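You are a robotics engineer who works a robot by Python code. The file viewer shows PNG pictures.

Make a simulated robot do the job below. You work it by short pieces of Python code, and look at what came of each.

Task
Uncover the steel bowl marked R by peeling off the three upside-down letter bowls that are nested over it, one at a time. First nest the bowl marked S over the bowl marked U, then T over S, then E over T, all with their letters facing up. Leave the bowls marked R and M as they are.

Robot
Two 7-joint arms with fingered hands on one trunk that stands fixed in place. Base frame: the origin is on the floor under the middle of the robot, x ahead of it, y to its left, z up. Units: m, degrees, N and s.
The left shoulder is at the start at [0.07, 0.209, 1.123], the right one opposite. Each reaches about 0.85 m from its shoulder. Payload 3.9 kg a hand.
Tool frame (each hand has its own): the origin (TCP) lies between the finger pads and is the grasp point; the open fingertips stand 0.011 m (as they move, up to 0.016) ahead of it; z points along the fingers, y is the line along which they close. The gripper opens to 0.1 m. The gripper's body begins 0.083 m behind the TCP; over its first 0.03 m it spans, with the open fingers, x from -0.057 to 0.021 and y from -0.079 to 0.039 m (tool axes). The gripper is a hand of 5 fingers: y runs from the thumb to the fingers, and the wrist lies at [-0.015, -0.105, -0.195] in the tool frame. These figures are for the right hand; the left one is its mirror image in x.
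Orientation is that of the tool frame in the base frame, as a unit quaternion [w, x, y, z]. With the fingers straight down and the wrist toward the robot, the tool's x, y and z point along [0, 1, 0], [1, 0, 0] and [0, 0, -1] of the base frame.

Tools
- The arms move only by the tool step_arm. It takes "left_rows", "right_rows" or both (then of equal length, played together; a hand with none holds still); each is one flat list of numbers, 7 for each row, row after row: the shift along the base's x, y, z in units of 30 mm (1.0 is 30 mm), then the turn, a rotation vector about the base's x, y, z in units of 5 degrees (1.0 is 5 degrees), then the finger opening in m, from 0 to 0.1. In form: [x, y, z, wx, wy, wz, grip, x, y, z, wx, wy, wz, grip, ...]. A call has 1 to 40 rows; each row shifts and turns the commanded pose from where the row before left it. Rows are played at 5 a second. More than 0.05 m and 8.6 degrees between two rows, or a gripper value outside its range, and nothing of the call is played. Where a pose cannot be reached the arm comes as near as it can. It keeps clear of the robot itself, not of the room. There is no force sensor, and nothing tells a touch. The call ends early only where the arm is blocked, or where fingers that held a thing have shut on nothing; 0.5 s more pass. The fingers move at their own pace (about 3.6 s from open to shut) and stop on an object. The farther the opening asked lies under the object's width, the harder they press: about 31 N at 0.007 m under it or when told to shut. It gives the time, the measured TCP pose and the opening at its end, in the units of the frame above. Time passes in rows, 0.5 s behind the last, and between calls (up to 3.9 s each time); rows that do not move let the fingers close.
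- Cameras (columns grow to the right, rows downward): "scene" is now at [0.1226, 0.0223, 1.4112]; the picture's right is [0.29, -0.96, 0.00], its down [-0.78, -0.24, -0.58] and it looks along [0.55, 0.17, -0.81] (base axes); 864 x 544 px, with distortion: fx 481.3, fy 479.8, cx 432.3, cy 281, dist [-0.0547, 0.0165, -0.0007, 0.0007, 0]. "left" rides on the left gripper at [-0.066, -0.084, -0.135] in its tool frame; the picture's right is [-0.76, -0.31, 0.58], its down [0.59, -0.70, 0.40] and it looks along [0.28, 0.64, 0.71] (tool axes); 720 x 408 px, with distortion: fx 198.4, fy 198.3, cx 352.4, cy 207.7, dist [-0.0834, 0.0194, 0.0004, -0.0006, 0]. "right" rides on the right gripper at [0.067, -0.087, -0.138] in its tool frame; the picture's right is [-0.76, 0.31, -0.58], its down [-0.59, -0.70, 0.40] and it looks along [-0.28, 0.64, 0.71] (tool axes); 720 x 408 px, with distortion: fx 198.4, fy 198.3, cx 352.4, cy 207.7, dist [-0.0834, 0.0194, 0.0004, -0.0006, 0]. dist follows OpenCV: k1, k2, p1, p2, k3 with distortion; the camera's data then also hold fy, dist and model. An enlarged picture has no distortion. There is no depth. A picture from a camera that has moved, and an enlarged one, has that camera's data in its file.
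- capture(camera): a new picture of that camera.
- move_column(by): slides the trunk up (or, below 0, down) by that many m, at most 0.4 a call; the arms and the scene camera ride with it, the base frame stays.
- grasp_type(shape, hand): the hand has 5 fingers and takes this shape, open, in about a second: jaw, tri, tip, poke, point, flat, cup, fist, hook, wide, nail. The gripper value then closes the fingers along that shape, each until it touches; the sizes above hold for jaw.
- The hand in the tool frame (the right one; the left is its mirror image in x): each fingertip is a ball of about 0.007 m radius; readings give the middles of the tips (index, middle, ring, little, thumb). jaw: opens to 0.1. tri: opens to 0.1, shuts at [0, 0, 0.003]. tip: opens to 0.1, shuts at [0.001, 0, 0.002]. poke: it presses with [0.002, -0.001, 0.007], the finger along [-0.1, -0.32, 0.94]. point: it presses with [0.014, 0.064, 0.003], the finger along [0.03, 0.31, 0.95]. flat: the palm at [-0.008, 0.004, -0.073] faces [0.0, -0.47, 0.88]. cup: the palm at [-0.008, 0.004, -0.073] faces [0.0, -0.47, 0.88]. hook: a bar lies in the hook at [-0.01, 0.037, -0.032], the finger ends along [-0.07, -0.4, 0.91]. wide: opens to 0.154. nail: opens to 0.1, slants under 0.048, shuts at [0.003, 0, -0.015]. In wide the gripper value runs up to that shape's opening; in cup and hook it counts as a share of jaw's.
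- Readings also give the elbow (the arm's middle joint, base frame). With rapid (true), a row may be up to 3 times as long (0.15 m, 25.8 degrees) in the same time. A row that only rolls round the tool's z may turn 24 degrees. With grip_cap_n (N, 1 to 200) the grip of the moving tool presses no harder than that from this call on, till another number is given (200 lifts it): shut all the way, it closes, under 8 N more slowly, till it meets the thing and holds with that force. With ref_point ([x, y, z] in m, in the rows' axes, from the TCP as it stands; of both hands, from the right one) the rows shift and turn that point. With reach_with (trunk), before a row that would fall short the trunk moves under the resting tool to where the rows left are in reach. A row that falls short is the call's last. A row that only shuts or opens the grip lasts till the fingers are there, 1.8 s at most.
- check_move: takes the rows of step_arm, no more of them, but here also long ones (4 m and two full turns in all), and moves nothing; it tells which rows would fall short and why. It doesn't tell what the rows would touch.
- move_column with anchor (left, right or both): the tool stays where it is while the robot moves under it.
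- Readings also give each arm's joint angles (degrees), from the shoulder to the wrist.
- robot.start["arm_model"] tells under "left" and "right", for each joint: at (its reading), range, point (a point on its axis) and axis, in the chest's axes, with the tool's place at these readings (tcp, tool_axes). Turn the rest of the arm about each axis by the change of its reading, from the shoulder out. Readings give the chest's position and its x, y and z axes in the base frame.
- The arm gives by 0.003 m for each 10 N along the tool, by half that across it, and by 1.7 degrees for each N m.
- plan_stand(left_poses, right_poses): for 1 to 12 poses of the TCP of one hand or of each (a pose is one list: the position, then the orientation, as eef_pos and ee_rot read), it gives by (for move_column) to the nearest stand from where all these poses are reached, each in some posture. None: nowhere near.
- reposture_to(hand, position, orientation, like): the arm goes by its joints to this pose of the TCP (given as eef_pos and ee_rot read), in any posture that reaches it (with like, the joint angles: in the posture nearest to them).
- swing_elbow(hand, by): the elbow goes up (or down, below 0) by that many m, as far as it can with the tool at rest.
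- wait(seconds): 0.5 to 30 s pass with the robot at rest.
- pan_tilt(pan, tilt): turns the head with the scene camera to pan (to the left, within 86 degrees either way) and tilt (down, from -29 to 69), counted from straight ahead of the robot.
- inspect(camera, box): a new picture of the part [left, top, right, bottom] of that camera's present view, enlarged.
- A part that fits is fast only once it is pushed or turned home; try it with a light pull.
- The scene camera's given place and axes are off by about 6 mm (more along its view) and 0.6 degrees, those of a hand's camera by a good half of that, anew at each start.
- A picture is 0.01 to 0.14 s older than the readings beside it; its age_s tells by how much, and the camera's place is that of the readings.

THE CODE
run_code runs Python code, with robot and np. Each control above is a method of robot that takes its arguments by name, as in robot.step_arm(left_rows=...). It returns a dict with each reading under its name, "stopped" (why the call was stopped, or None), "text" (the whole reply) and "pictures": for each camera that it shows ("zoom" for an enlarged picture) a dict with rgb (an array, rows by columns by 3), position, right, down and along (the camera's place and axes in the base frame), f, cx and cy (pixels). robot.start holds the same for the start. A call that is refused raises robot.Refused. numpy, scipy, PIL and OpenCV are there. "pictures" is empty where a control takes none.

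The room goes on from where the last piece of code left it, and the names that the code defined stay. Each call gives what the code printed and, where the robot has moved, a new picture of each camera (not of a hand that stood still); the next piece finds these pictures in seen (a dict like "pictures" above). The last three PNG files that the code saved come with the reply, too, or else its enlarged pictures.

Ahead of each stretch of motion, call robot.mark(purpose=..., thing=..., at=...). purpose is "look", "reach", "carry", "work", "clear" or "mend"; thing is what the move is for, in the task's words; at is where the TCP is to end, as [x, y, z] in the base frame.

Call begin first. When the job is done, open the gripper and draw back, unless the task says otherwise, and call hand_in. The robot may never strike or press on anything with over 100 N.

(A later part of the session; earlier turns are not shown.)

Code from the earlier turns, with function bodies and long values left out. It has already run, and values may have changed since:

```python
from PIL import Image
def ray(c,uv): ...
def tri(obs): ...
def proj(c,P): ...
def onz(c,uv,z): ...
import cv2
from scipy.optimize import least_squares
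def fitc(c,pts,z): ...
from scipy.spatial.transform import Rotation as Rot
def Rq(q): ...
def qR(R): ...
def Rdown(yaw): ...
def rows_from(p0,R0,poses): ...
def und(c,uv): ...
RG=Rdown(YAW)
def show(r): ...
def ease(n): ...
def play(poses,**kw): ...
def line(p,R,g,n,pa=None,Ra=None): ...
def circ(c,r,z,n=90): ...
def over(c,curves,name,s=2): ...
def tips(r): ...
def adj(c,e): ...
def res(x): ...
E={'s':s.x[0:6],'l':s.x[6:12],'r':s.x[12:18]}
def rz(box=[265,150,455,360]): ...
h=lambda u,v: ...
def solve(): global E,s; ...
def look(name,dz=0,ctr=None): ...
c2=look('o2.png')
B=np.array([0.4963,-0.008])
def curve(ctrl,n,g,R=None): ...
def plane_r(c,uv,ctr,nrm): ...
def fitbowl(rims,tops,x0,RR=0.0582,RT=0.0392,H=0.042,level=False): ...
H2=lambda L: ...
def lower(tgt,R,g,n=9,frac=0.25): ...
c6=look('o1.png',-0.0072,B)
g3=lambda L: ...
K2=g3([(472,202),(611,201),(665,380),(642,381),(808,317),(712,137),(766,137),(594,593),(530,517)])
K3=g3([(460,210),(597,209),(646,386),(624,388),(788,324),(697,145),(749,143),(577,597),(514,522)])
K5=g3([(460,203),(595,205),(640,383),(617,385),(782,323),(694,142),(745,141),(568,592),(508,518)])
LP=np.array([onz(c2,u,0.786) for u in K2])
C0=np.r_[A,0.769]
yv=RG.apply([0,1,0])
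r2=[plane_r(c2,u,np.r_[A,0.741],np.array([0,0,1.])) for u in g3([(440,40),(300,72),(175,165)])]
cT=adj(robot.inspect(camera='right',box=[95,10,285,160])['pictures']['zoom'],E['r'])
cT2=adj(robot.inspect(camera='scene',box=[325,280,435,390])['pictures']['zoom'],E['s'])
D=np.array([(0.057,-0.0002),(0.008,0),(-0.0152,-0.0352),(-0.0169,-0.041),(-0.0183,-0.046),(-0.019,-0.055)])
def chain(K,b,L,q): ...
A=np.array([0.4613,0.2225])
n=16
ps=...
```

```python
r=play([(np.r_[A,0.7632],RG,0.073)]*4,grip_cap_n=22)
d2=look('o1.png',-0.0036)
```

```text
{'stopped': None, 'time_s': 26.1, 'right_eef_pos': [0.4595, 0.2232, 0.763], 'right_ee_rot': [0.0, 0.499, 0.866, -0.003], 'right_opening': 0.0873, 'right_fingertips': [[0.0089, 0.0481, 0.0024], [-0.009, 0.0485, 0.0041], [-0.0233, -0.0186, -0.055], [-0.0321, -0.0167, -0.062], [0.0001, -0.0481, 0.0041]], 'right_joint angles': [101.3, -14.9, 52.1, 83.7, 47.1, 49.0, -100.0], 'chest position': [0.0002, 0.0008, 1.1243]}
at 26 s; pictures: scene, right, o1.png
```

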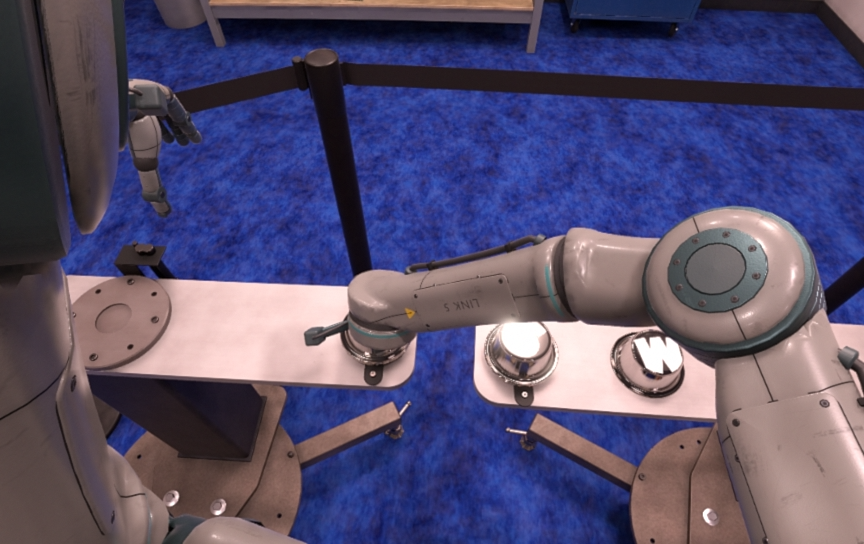

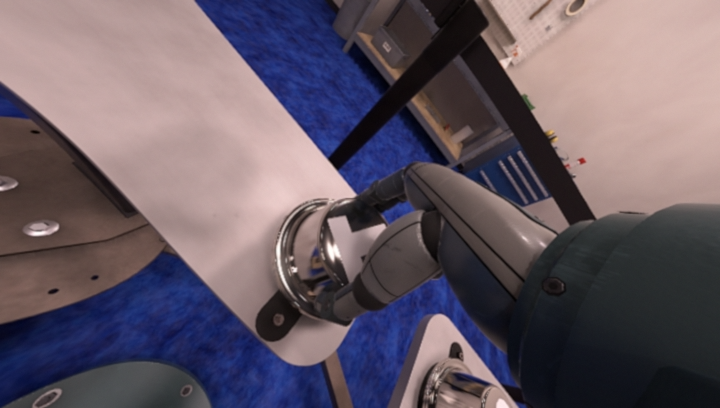

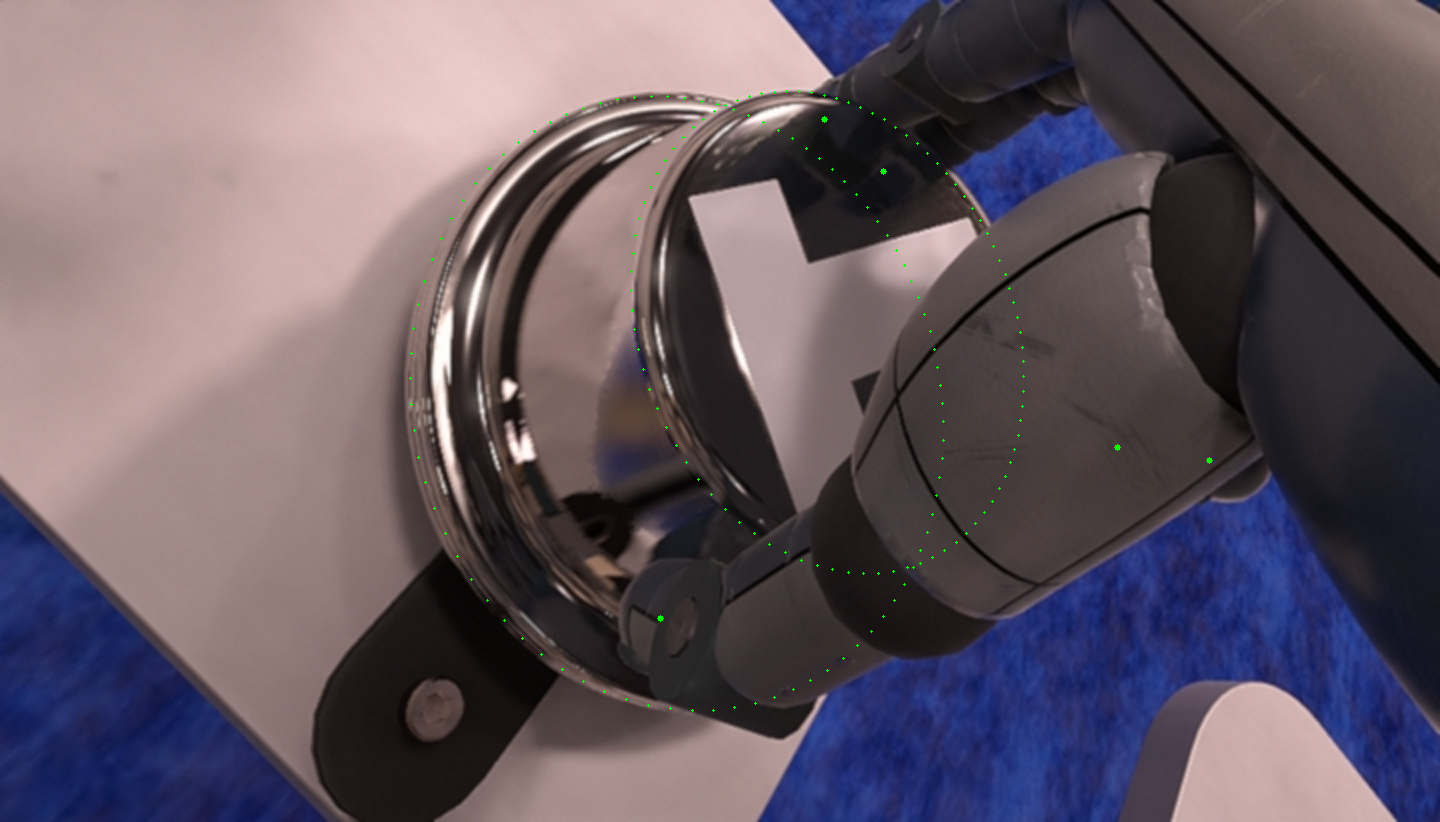

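```python
robot.mark(purpose='carry',thing='bowl marked T',at=[0.495,-0.0085,0.765])
r=play(line(np.r_[A,0.779],RG,0.073,5))
d3=look('o1.png',-0.0036+0.016)
Image.fromarray(robot.inspect(camera='scene',box=[330,320,425,390])['pictures']['zoom']['rgb']).save('s.png')
```

```text
{'stopped': None, 'time_s': 27.4, 'right_eef_pos': [0.4599, 0.2228, 0.7789], 'right_ee_rot': [0.001, 0.498, 0.867, -0.001], 'right_opening': 0.0862, 'right_fingertips': [[0.0085, 0.0469, 0.002], [-0.009, 0.0485, 0.0041], [-0.0233, -0.0186, -0.055], [-0.0324, -0.0171, -0.0628], [0.0, -0.0479, 0.0038]], 'right_joint angles': [103.5, -14.1, 53.2, 85.3, 48.3, 49.5, -100.8], 'chest position': [0.0005, 0.001, 1.1243]}
at 27 s; pictures: scene, right, o1.png, s.png
```

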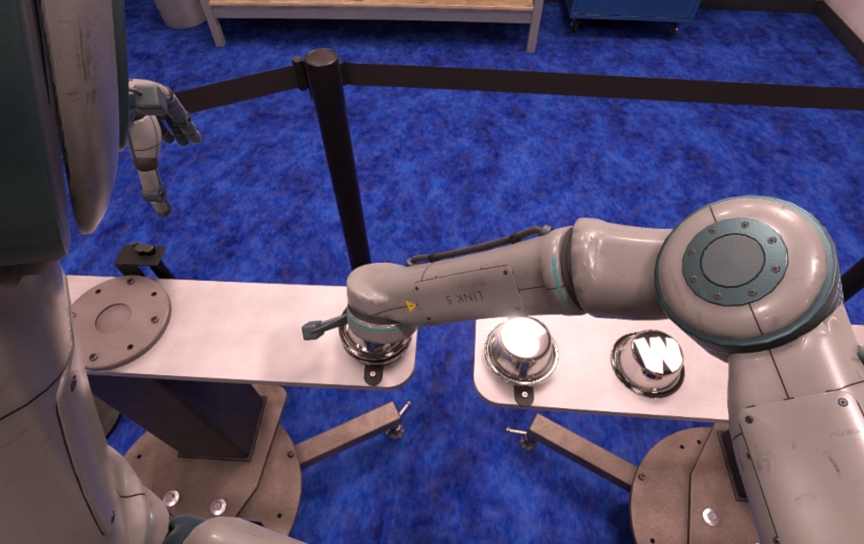

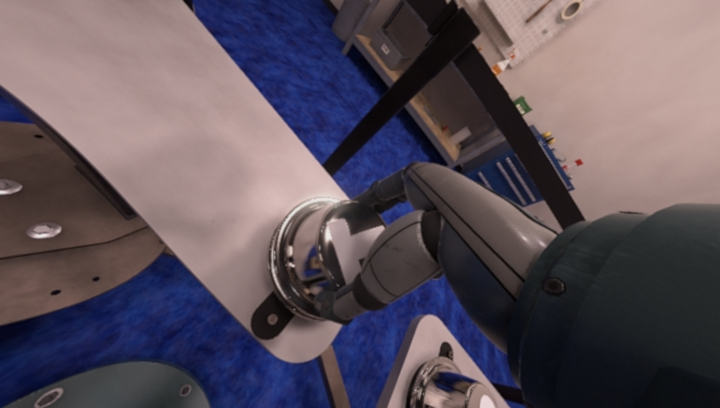

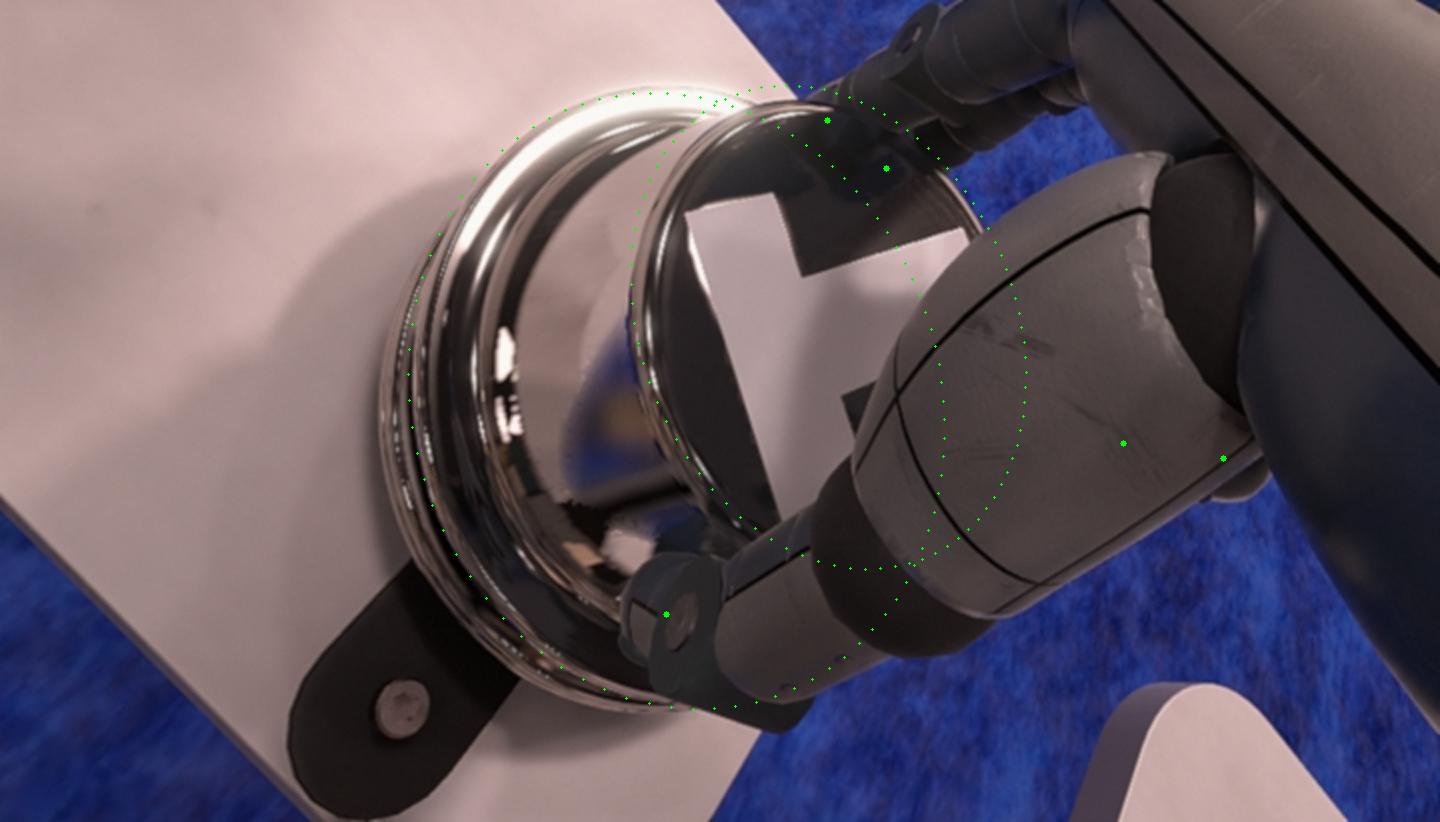

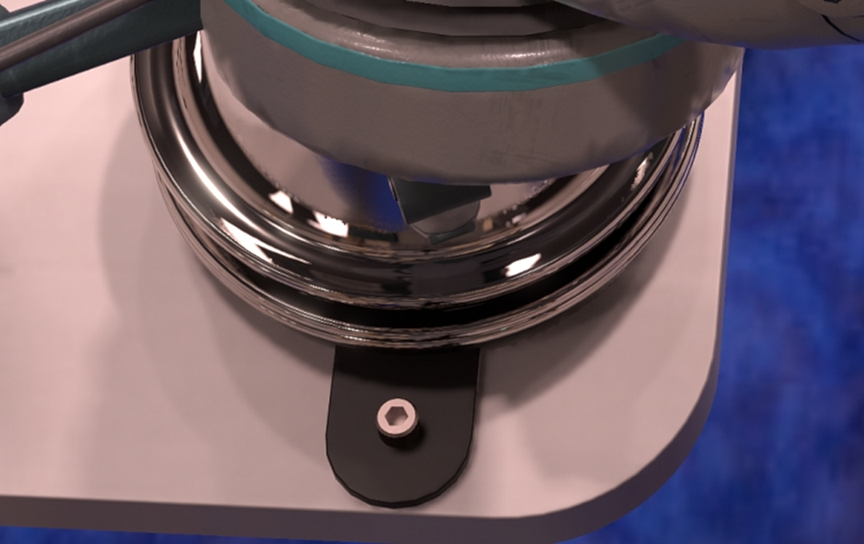

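```python
def relpose(cref,Kref,K,rmref,rm,ztop,zc,ctr):
    LP=np.array([onz(cref,u,ztop) for u in Kref]);C0=np.r_[ctr,zc];zr=ztop-0.045
    r2=[plane_r(cref,u,np.r_[ctr,zr],np.array([0,0,1.])) for u in rmref]
    def f(x):
        Rr=Rot.from_rotvec(x[3:]);T=lambda P:Rr.apply(P-C0)+C0+x[:3]
        o=list((proj(cref,T(LP))-np.array(K)).ravel())
        o+=[(plane_r(cref,u,T(np.r_[ctr,zr]),Rr.apply([0,0,1.]))-q)*2500 for u,q in zip(rm,r2)]
        return o
    q=least_squares(f,np.zeros(6));x=q.x;Rr=Rot.from_rotvec(x[3:])
    print('shift',(x[:3]*1000).round(1),'rot base',np.degrees(x[3:]).round(1),'rot tool',np.degrees(RG.inv().apply(x[3:])).round(1),np.abs(q.fun).max().round(2),'finger/thumb',[(RG.inv().apply(Rr.apply(sg*0.041*yv)+x[:3]-sg*0.041*yv)*1000).round(1) for sg in (1,-1)])
    return x
KT=H2([(689,196),(777,179),(808,263),(968,218),(852,381)]);RT_=H2([(660,93),(540,130),(470,197)])
x=relpose(d2,KT,H2([(684,213),(772,193),(803,276),(961,228),(843,396)]),RT_,H2([(665,85),(540,126),(470,194)]),0.782,0.76,A)
for nm,c in (('k2',d2),('k3',d3)):
    im=c['rgb'][30:360,180:510]
    Image.fromarray(cv2.resize(np.ascontiguousarray(im),None,fx=3,fy=3,interpolation=cv2.INTER_CUBIC)).save(nm+'.png')
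```

```text
shift [ 0.6 -0.2 -3.2] rot base [ 3.3 -1.7  1. ] rot tool [-3.1  2.  -1. ] 0.82 finger/thumb [array([0.2, 0.3, 1. ]), array([-1.1,  0.5,  5.5])]
at 27 s; pictures: k2.png, k3.png
```

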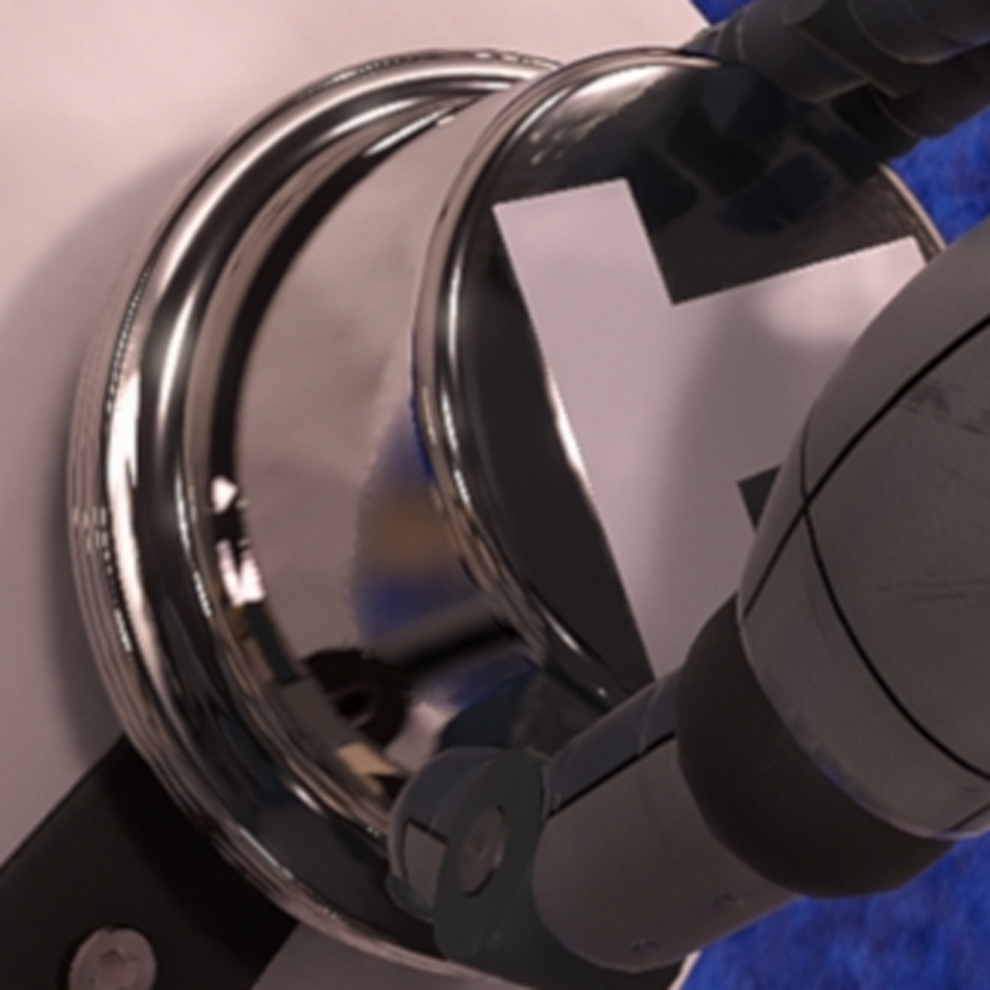

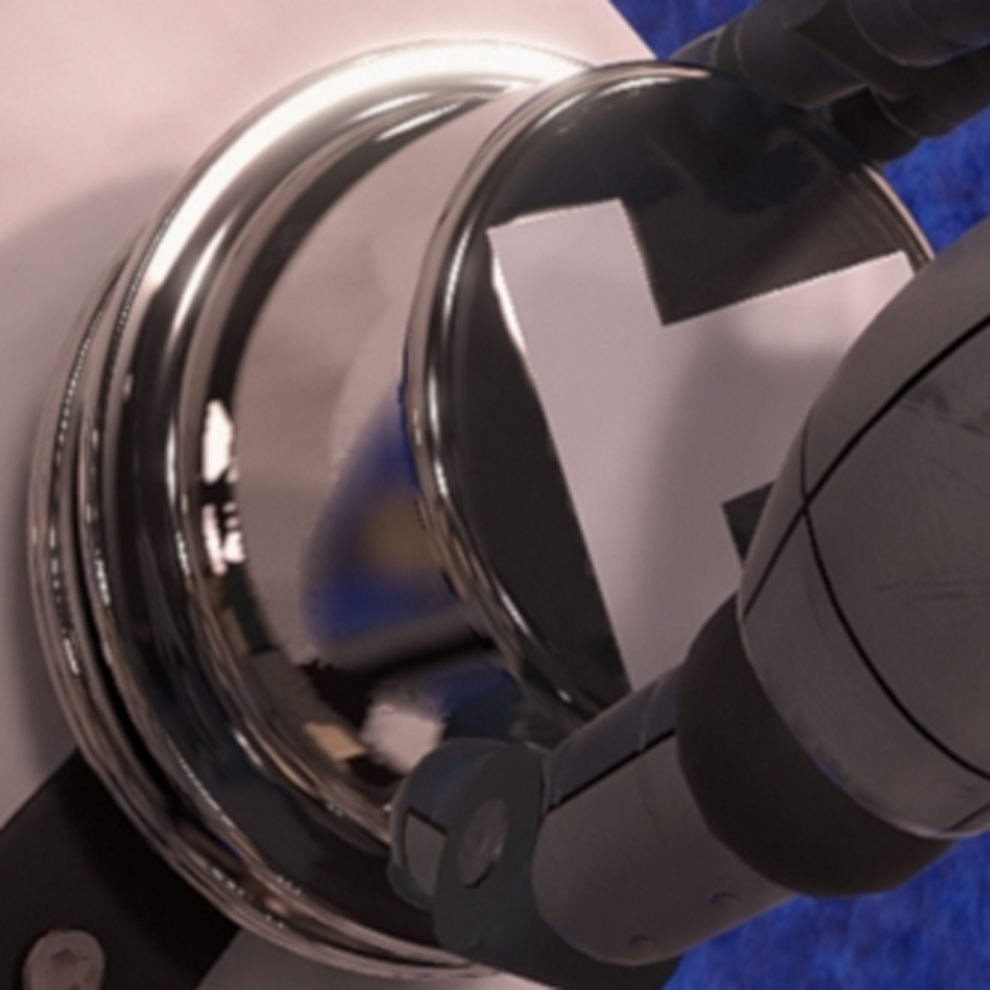

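```python
RP=Rot.from_rotvec(np.radians([-3.3,1.7,0]))*RG
r=play(line(np.r_[A,0.805],RP,0.073,4))
d4=look('o1.png',-0.0036+0.039)
im=d4['rgb'][30:360,180:510]
Image.fromarray(cv2.resize(np.ascontiguousarray(im),None,fx=3,fy=3,interpolation=cv2.INTER_CUBIC)).save('k4.png')
```

```text
{'stopped': None, 'time_s': 28.7, 'right_eef_pos': [0.4607, 0.2226, 0.8039], 'right_ee_rot': [0.001, 0.497, 0.867, -0.031], 'right_opening': 0.0865, 'right_fingertips': [[0.0093, 0.048, 0.0017], [-0.009, 0.0485, 0.0041], [-0.0233, -0.0186, -0.055], [-0.0324, -0.0171, -0.0628], [0.0, -0.0479, 0.0038]], 'right_joint angles': [106.7, -14.4, 55.6, 84.2, 57.8, 52.0, -110.3], 'chest position': [0.0005, 0.001, 1.1243]}
at 29 s; pictures: scene, right, o1.png, k4.png
```

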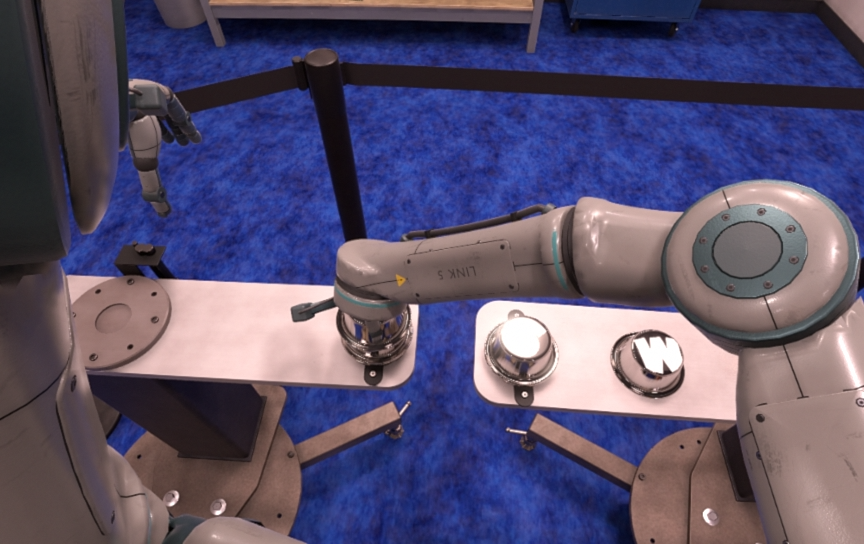

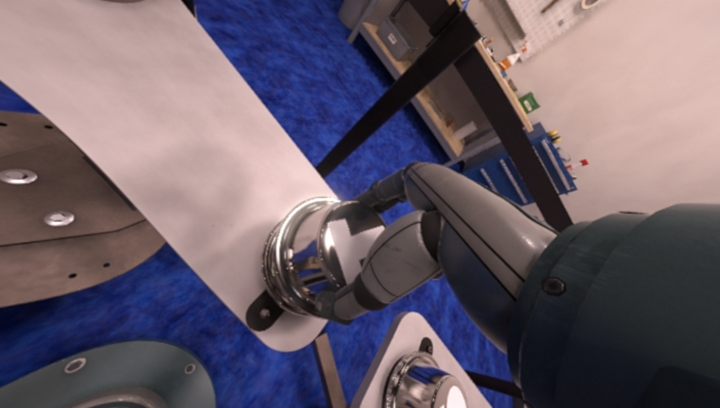

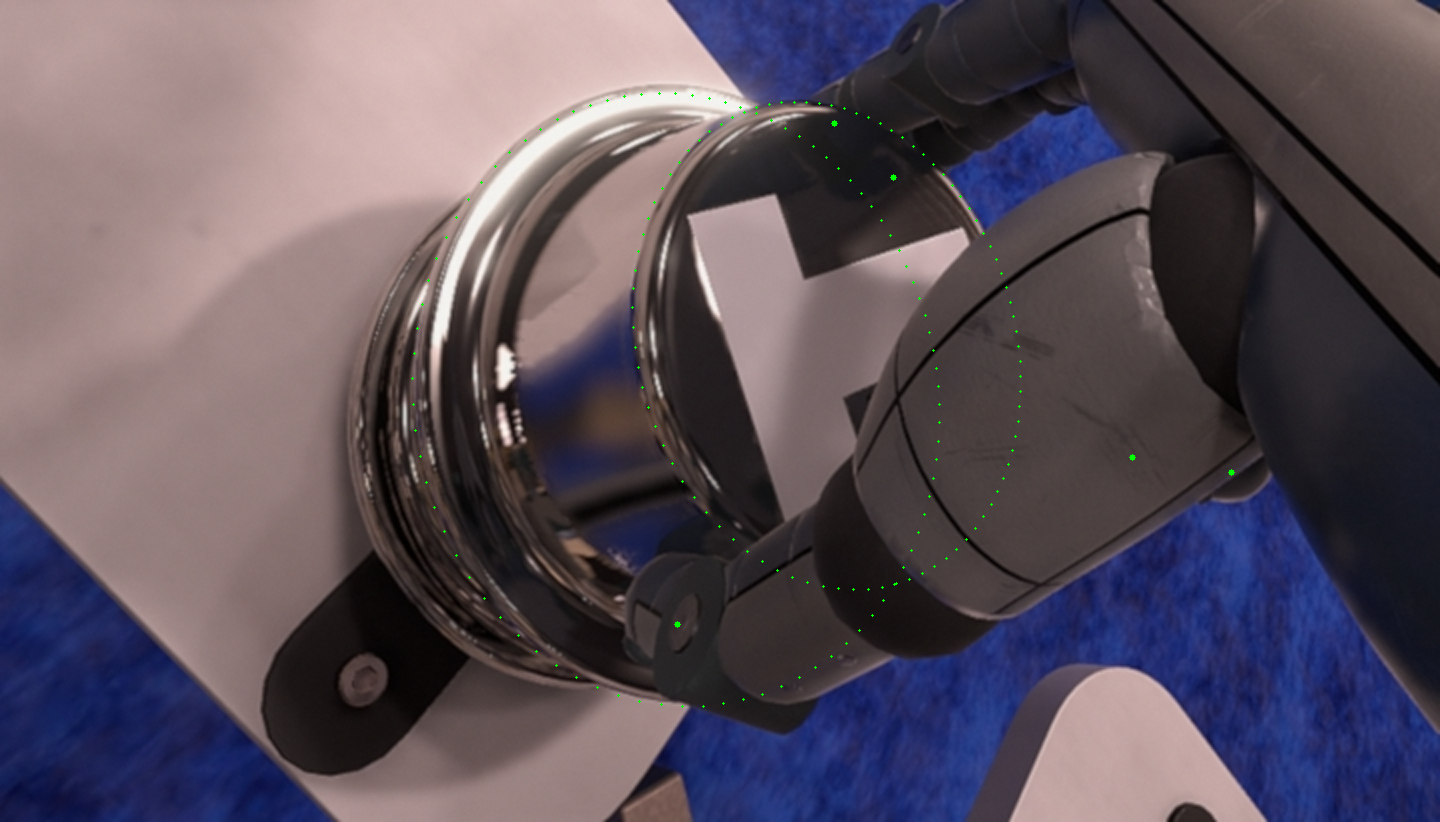

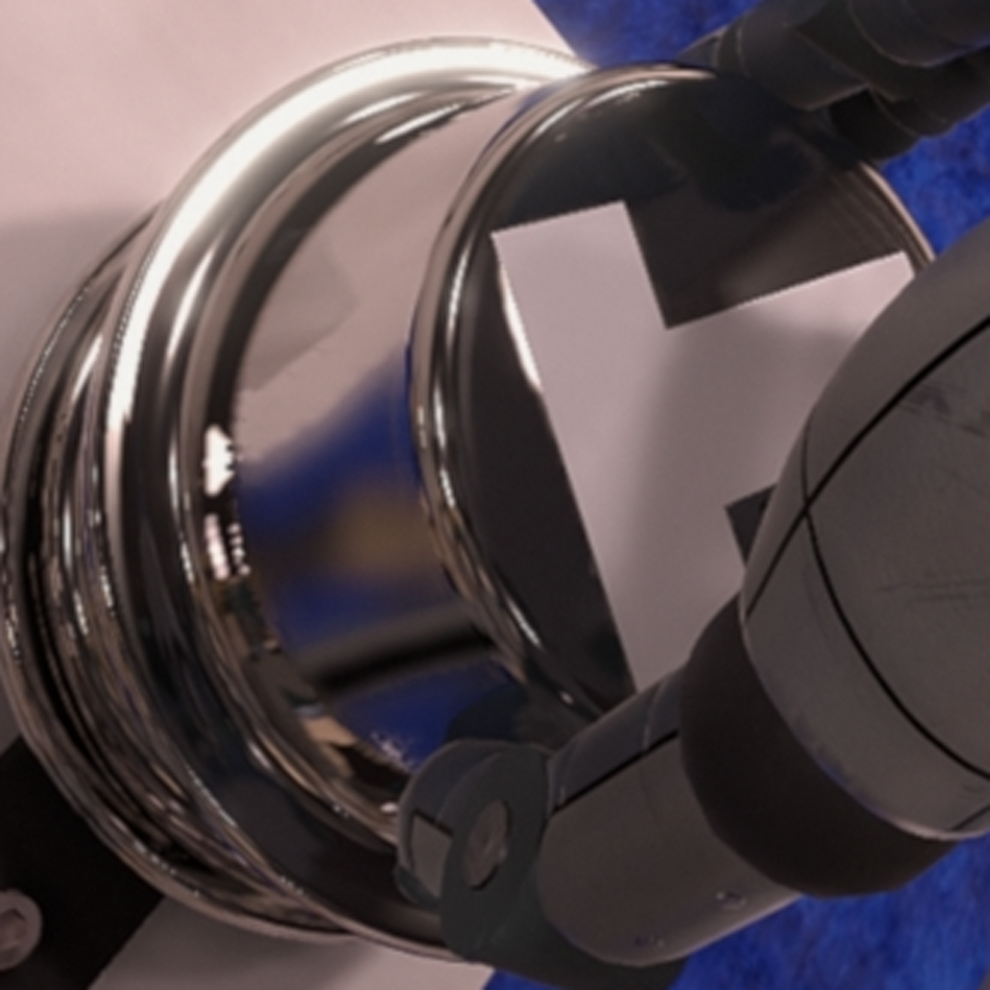

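```python
g4=lambda L:np.array([((u+.5)/3-.5+180,(v+.5)/3-.5+30) for u,v in L])
xT=fitbowl([(d4,g4([(460,35),(350,55),(250,120),(170,215),(118,330),(102,480),(125,650),(200,800),(320,920),(420,958)]))],[(d4,g4([(650,62),(560,95),(470,190),(420,300),(410,420),(435,560),(490,660),(870,170),(925,240)]))],np.r_[A,0.776])
print('rel TCP',xT[:3]-r['right_eef_pos'],'screw',onz(d4,h(363,679),0.727))
print('S on U',onz(c6,h(371,671),0.727))
fitbowl([(c6,H2([(590,157),(500,180),(420,240),(365,330)]))],[(c6,H2([(680,175),(590,205),(530,285),(514,380),(540,475),(600,545),(770,200),(840,280),(866,380)]))],np.r_[B,0.733],level=True);
```

```text
[0.4642 0.2224 0.7744] [-2.5 -1.5] 0.0014
rel TCP [ 0.00354808 -0.00023721 -0.02951474] screw [0.39331731 0.20311375 0.727     ]
S on U [ 0.42975281 -0.02759715  0.727     ]
[ 0.4956 -0.0081  0.7365] [-0.  0.] 0.0012
at 29 s; pictures: none, as the robot has not moved
```

```python
RP2=Rot.from_rotvec(np.radians([-0.8,0.6,0]))*RP
Bt=np.array([0.4937,-0.0077])
robot.mark(purpose='carry',thing='bowl marked T',at=[*Bt.tolist(),0.767])
ps=curve([np.r_[A,0.822],np.r_[A,0.842],np.r_[(A+Bt)/2,0.845],np.r_[Bt,0.842],np.r_[Bt,0.822],np.r_[Bt,0.795]],15,0.073,RP2)
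print(np.array([p for p,_,_ in ps]).round(3))
r=play(ps)
d5=look('o1.png',-0.0036+0.029,B)
ds=adj(robot.inspect(camera='scene',box=[470,290,575,405])['pictures']['zoom'],E['s'])
over(ds,[circ(B,0.0582,0.7655),circ(B,0.0582,0.733)],'s.png',1)
```

```text
[[ 0.461  0.223  0.808]
 [ 0.461  0.223  0.818]
 [ 0.461  0.222  0.834]
 [ 0.464  0.203  0.841]
 [ 0.468  0.177  0.843]
 [ 0.472  0.149  0.844]
 [ 0.476  0.118  0.844]
 [ 0.48   0.087  0.844]
 [ 0.485  0.056  0.844]
 [ 0.489  0.028  0.842]
 [ 0.492  0.002  0.839]
 [ 0.494 -0.008  0.824]
 [ 0.494 -0.008  0.808]
 [ 0.494 -0.008  0.798]
 [ 0.494 -0.008  0.795]]
{'stopped': None, 'time_s': 32.0, 'right_eef_pos': [0.4933, -0.0066, 0.7951], 'right_ee_rot': [0.001, 0.499, 0.866, -0.041], 'right_opening': 0.0872, 'right_fingertips': [[0.0078, 0.0475, 0.0018], [-0.009, 0.0485, 0.0041], [-0.0233, -0.0186, -0.055], [-0.0324, -0.0171, -0.0628], [-0.0002, -0.0467, 0.0043]], 'right_joint angles': [114.2, 22.2, 43.0, 112.1, 43.8, 40.7, -109.5], 'chest position': [0.0003, 0.0015, 1.1242]}
at 32 s; pictures: scene, right, o1.png, s.png
```

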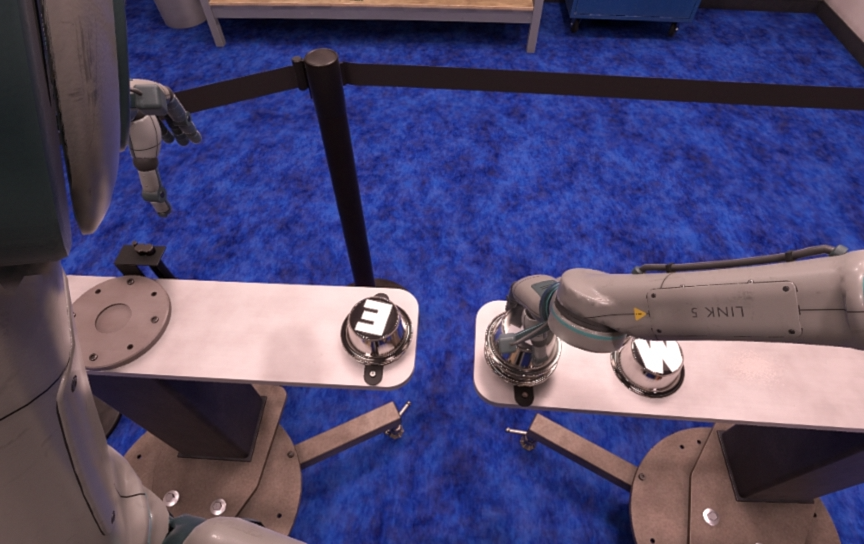

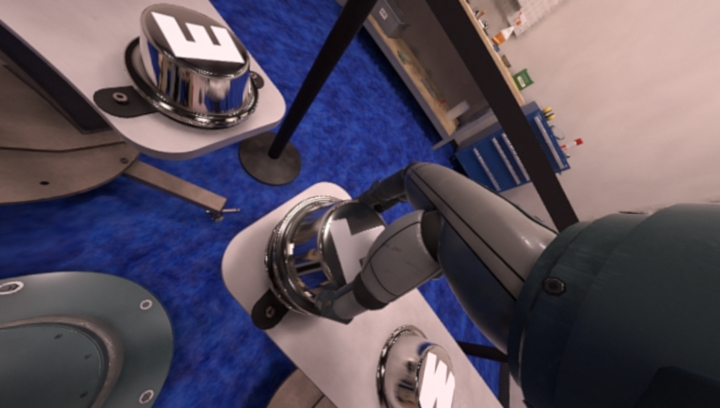

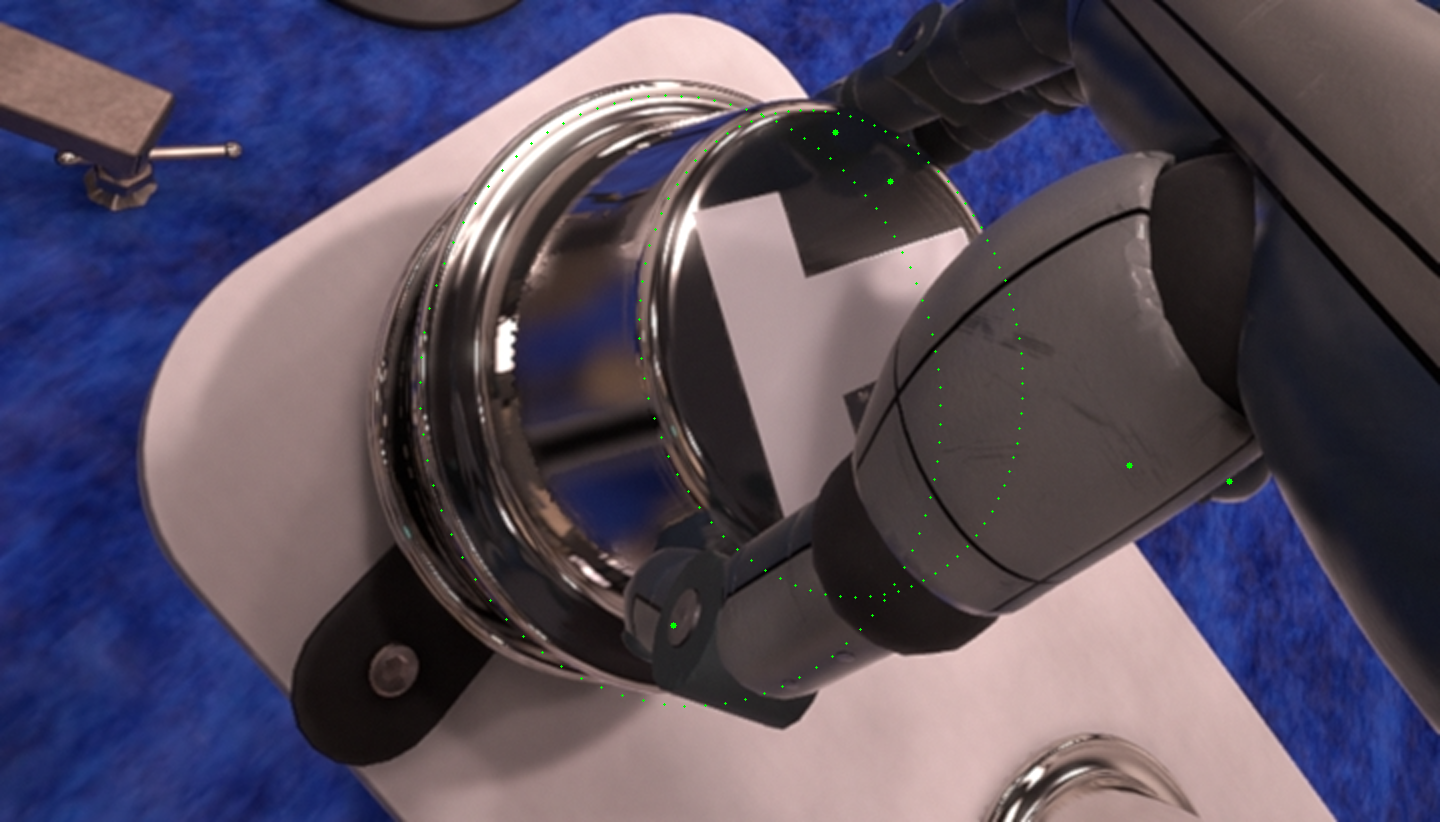

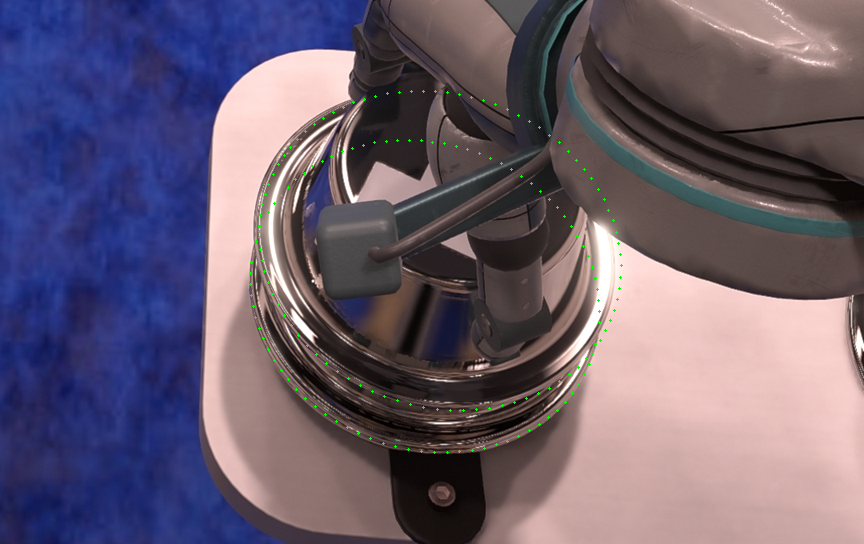

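```python
tgt=np.array([0.4934,-0.0088,0.767])
r=play(lower(tgt,RP2,0.073,5,0.4))
d6=look('o1.png',-0.0036,B)
if not r['stopped']:
    robot.mark(purpose='clear',thing='bowl marked T',at=tgt.tolist())
    r=play([(tgt,RP2,0.1)])
    d7=look('o2.png',-0.0036,B)
cE=adj(robot.inspect(camera='scene',box=[325,280,435,390])['pictures']['zoom'],E['s'])
over(cE,[circ(A,0.0392,0.7758),circ(A,0.0582,0.7338)],'o3.png',1)
```

```text
{'stopped': None, 'time_s': 33.2, 'right_eef_pos': [0.4934, -0.0099, 0.768], 'right_ee_rot': [0.001, 0.498, 0.866, -0.043], 'right_opening': 0.0873, 'right_fingertips': [[0.0086, 0.0485, 0.0024], [-0.009, 0.0485, 0.0041], [-0.0233, -0.0186, -0.055], [-0.0324, -0.0171, -0.0628], [-0.0002, -0.0467, 0.0043]], 'right_joint angles': [110.1, 21.7, 42.2, 110.2, 38.4, 40.3, -106.1], 'chest position': [-0.0001, 0.0016, 1.1243]}
{'stopped': None, 'time_s': 34.5, 'right_eef_pos': [0.4944, -0.0095, 0.7672], 'right_ee_rot': [0.001, 0.498, 0.866, -0.043], 'right_opening': 0.099, 'right_fingertips': [[0.0083, 0.0563, -0.0003], [-0.0099, 0.0572, 0.0041], [-0.0241, -0.016, -0.0429], [-0.0336, -0.0157, -0.0521], [-0.0012, -0.0582, 0.0027]], 'right_joint angles': [109.9, 21.8, 42.2, 110.3, 38.0, 40.4, -105.9], 'chest position': [0.0001, 0.0016, 1.1242]}
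at 35 s; pictures: scene, right, o1.png, o2.png, o3.png
```

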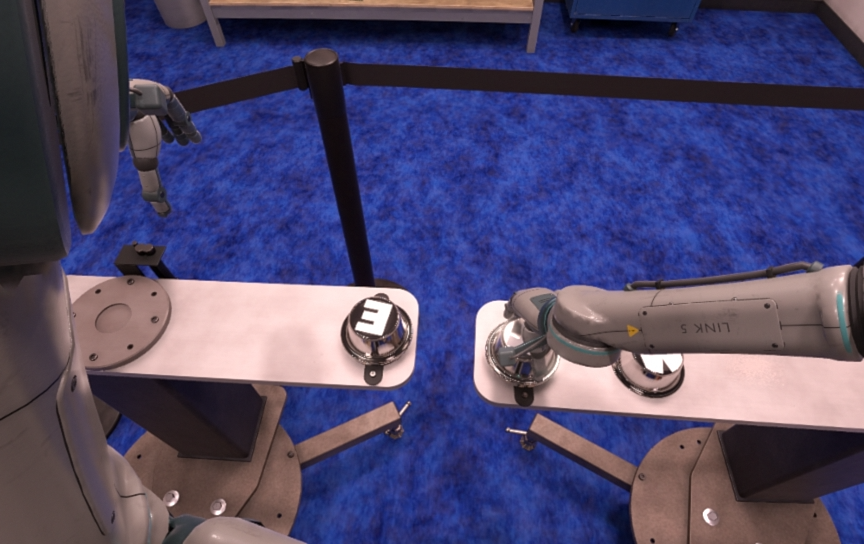

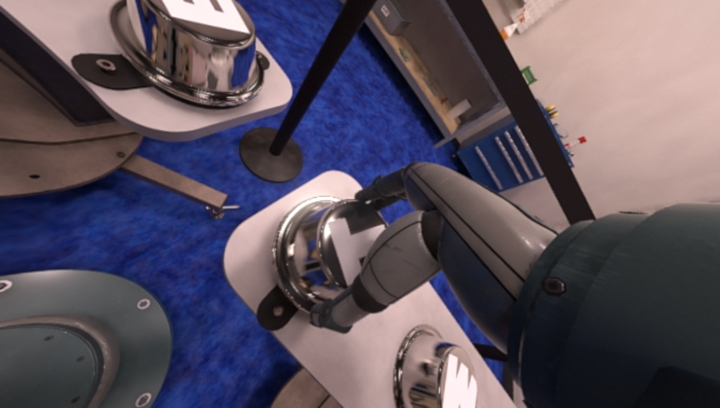

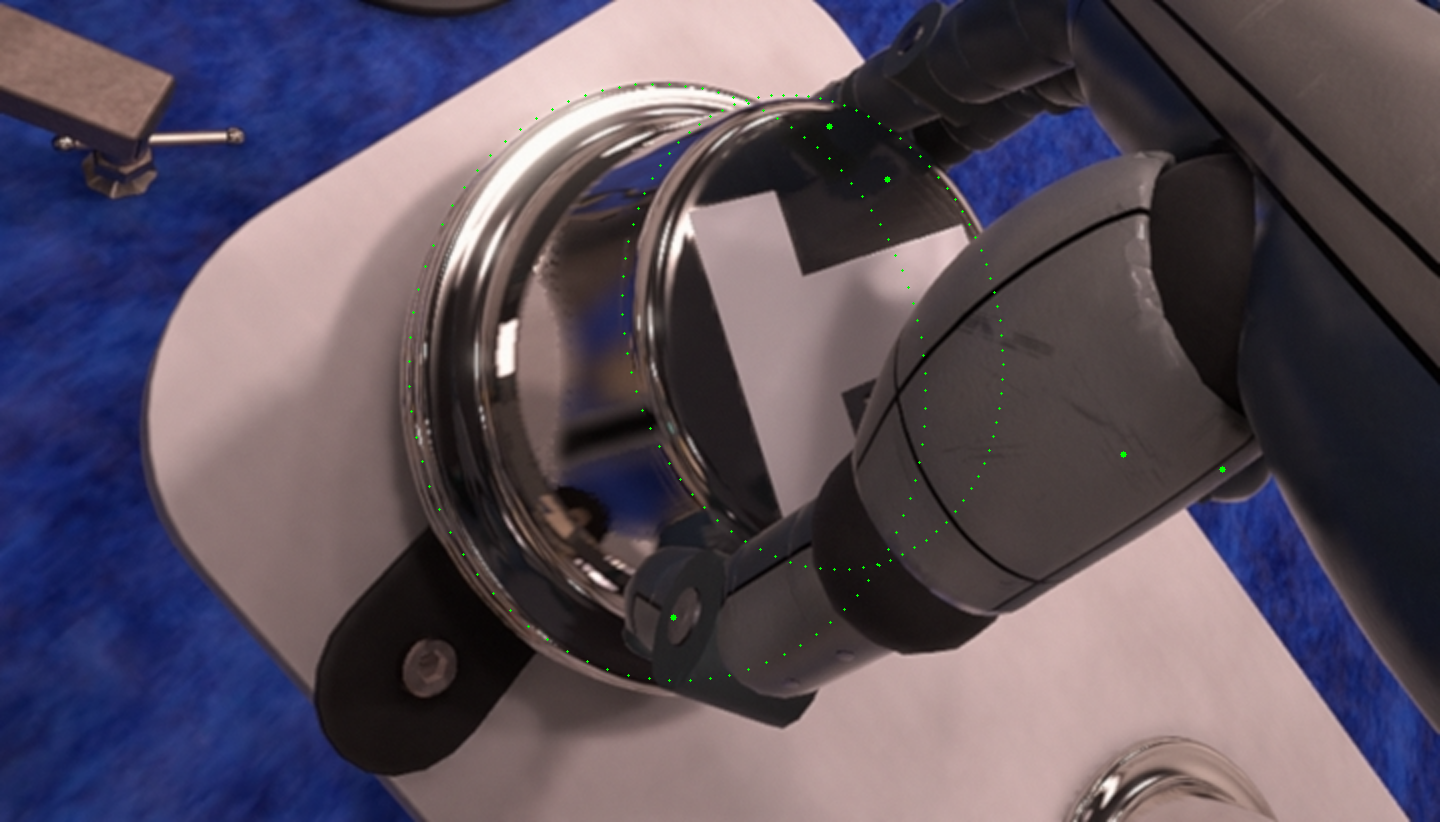

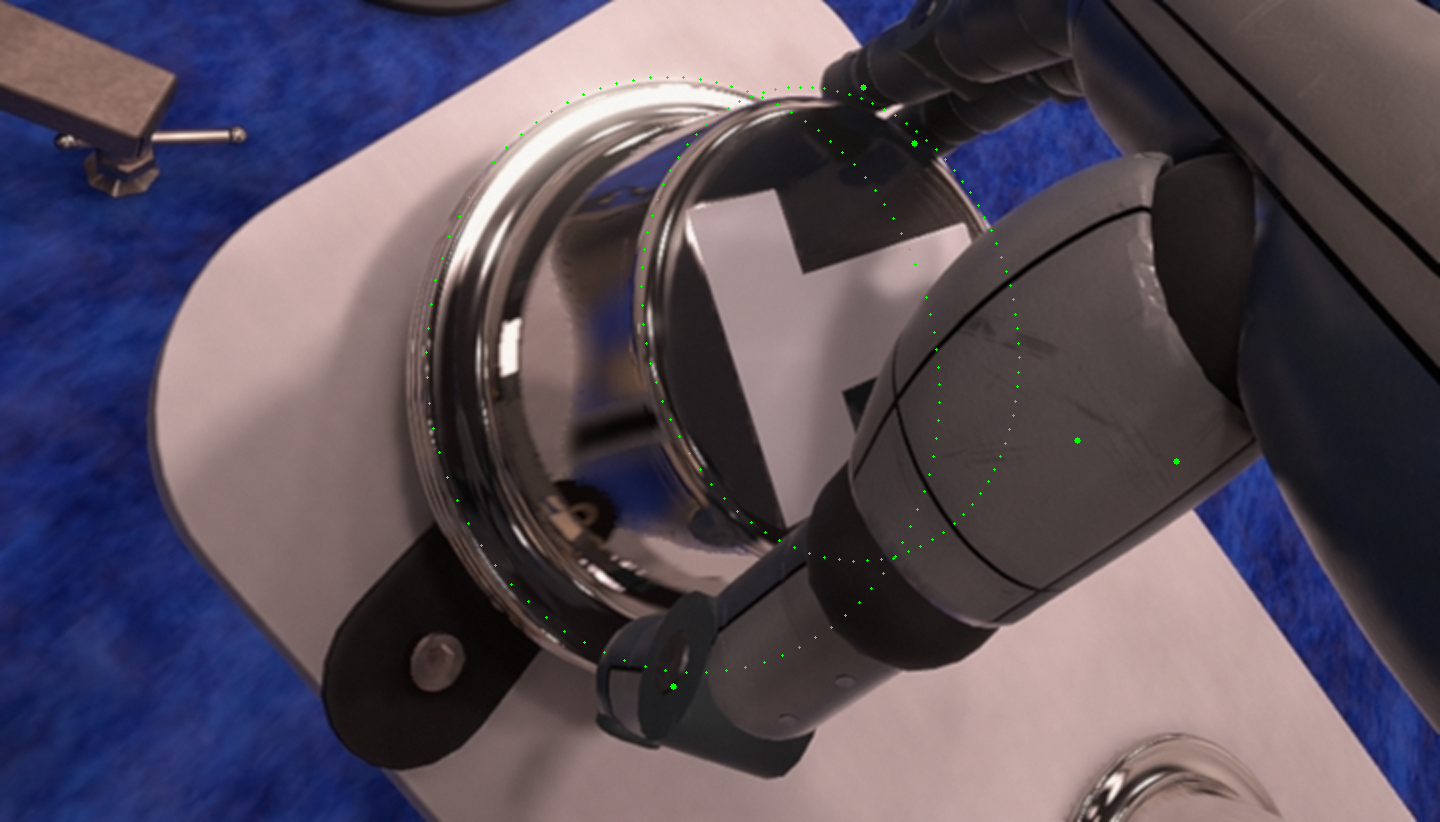

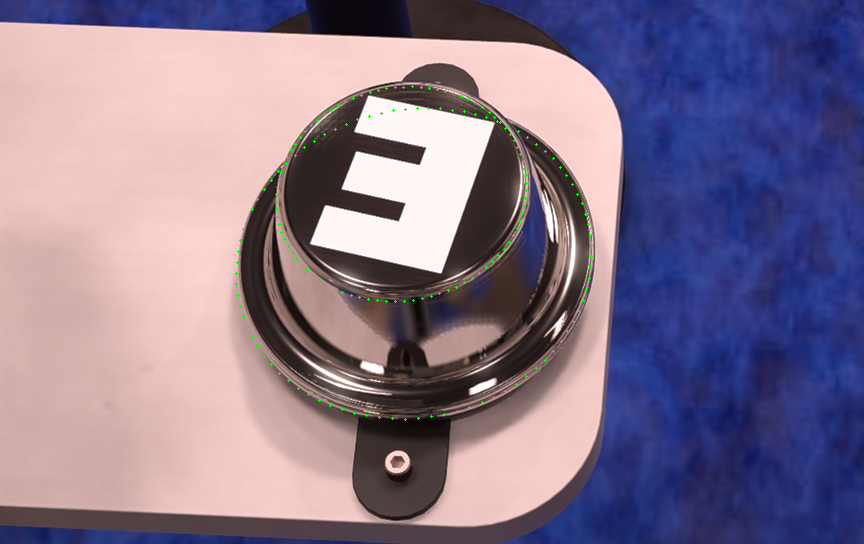

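```python
robot.mark(purpose='reach',thing='bowl marked E',at=[*A.tolist(),0.7595])
n=17
ps=curve([np.r_[tgt[:2],0.80],np.r_[tgt[:2],0.826],np.r_[(A+B)/2,0.830],np.r_[A,0.825],np.r_[A,0.792],np.r_[A,0.7586]],n,[0.1]*(n-2)+[0.096,0.093])
rv=(RG*RP2.inv()).as_rotvec()
ps=[(p,Rot.from_rotvec(rv*np.clip((j-2)/8,0,1))*RP2,g) for j,(p,_,g) in enumerate(ps)]
print(np.array([p for p,_,_ in ps]).round(3))
r=play(ps)
e1=look('o1.png',-0.0072)
if not r['stopped']:
    r=play([(np.r_[A,0.7595],RG,0.073)]*4,grip_cap_n=22)
    e2=look('o2.png',-0.0072)
```

```text
[[ 0.493 -0.009  0.77 ]
 [ 0.493 -0.009  0.779]
 [ 0.493 -0.009  0.793]
 [ 0.493 -0.009  0.812]
 [ 0.491  0.008  0.824]
 [ 0.488  0.035  0.827]
 [ 0.484  0.064  0.828]
 [ 0.48   0.094  0.829]
 [ 0.476  0.126  0.829]
 [ 0.471  0.156  0.828]
 [ 0.467  0.185  0.826]
 [ 0.463  0.211  0.82 ]
 [ 0.461  0.222  0.803]
 [ 0.461  0.222  0.784]
 [ 0.461  0.222  0.77 ]
 [ 0.461  0.222  0.762]
 [ 0.461  0.222  0.759]]
{'stopped': None, 'time_s': 38.4, 'right_eef_pos': [0.4607, 0.222, 0.7597], 'right_ee_rot': [0.001, 0.499, 0.866, 0.001], 'right_opening': 0.0916, 'right_fingertips': [[0.0085, 0.0503, 0.0016], [-0.0086, 0.0498, 0.004], [-0.0235, -0.0172, -0.0453], [-0.0321, -0.0168, -0.0536], [-0.0001, -0.0495, 0.0038]], 'right_joint angles': [99.4, -13.9, 53.0, 83.6, 44.3, 50.2, -100.2], 'chest position': [-0.0002, 0.0016, 1.1238]}
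{'stopped': None, 'time_s': 39.6, 'right_eef_pos': [0.4606, 0.2235, 0.7584], 'right_ee_rot': [0.0, 0.499, 0.866, 0.0], 'right_opening': 0.0821, 'right_fingertips': [[0.0096, 0.0479, 0.0021], [-0.0085, 0.0475, 0.0043], [-0.0232, -0.0196, -0.0537], [-0.0327, -0.017, -0.0618], [-0.0003, -0.0489, 0.0034]], 'right_joint angles': [99.4, -14.0, 53.0, 83.6, 44.5, 50.2, -100.4], 'chest position': [0.0001, 0.0016, 1.1237]}
at 40 s; pictures: scene, right, o1.png, o2.png
```

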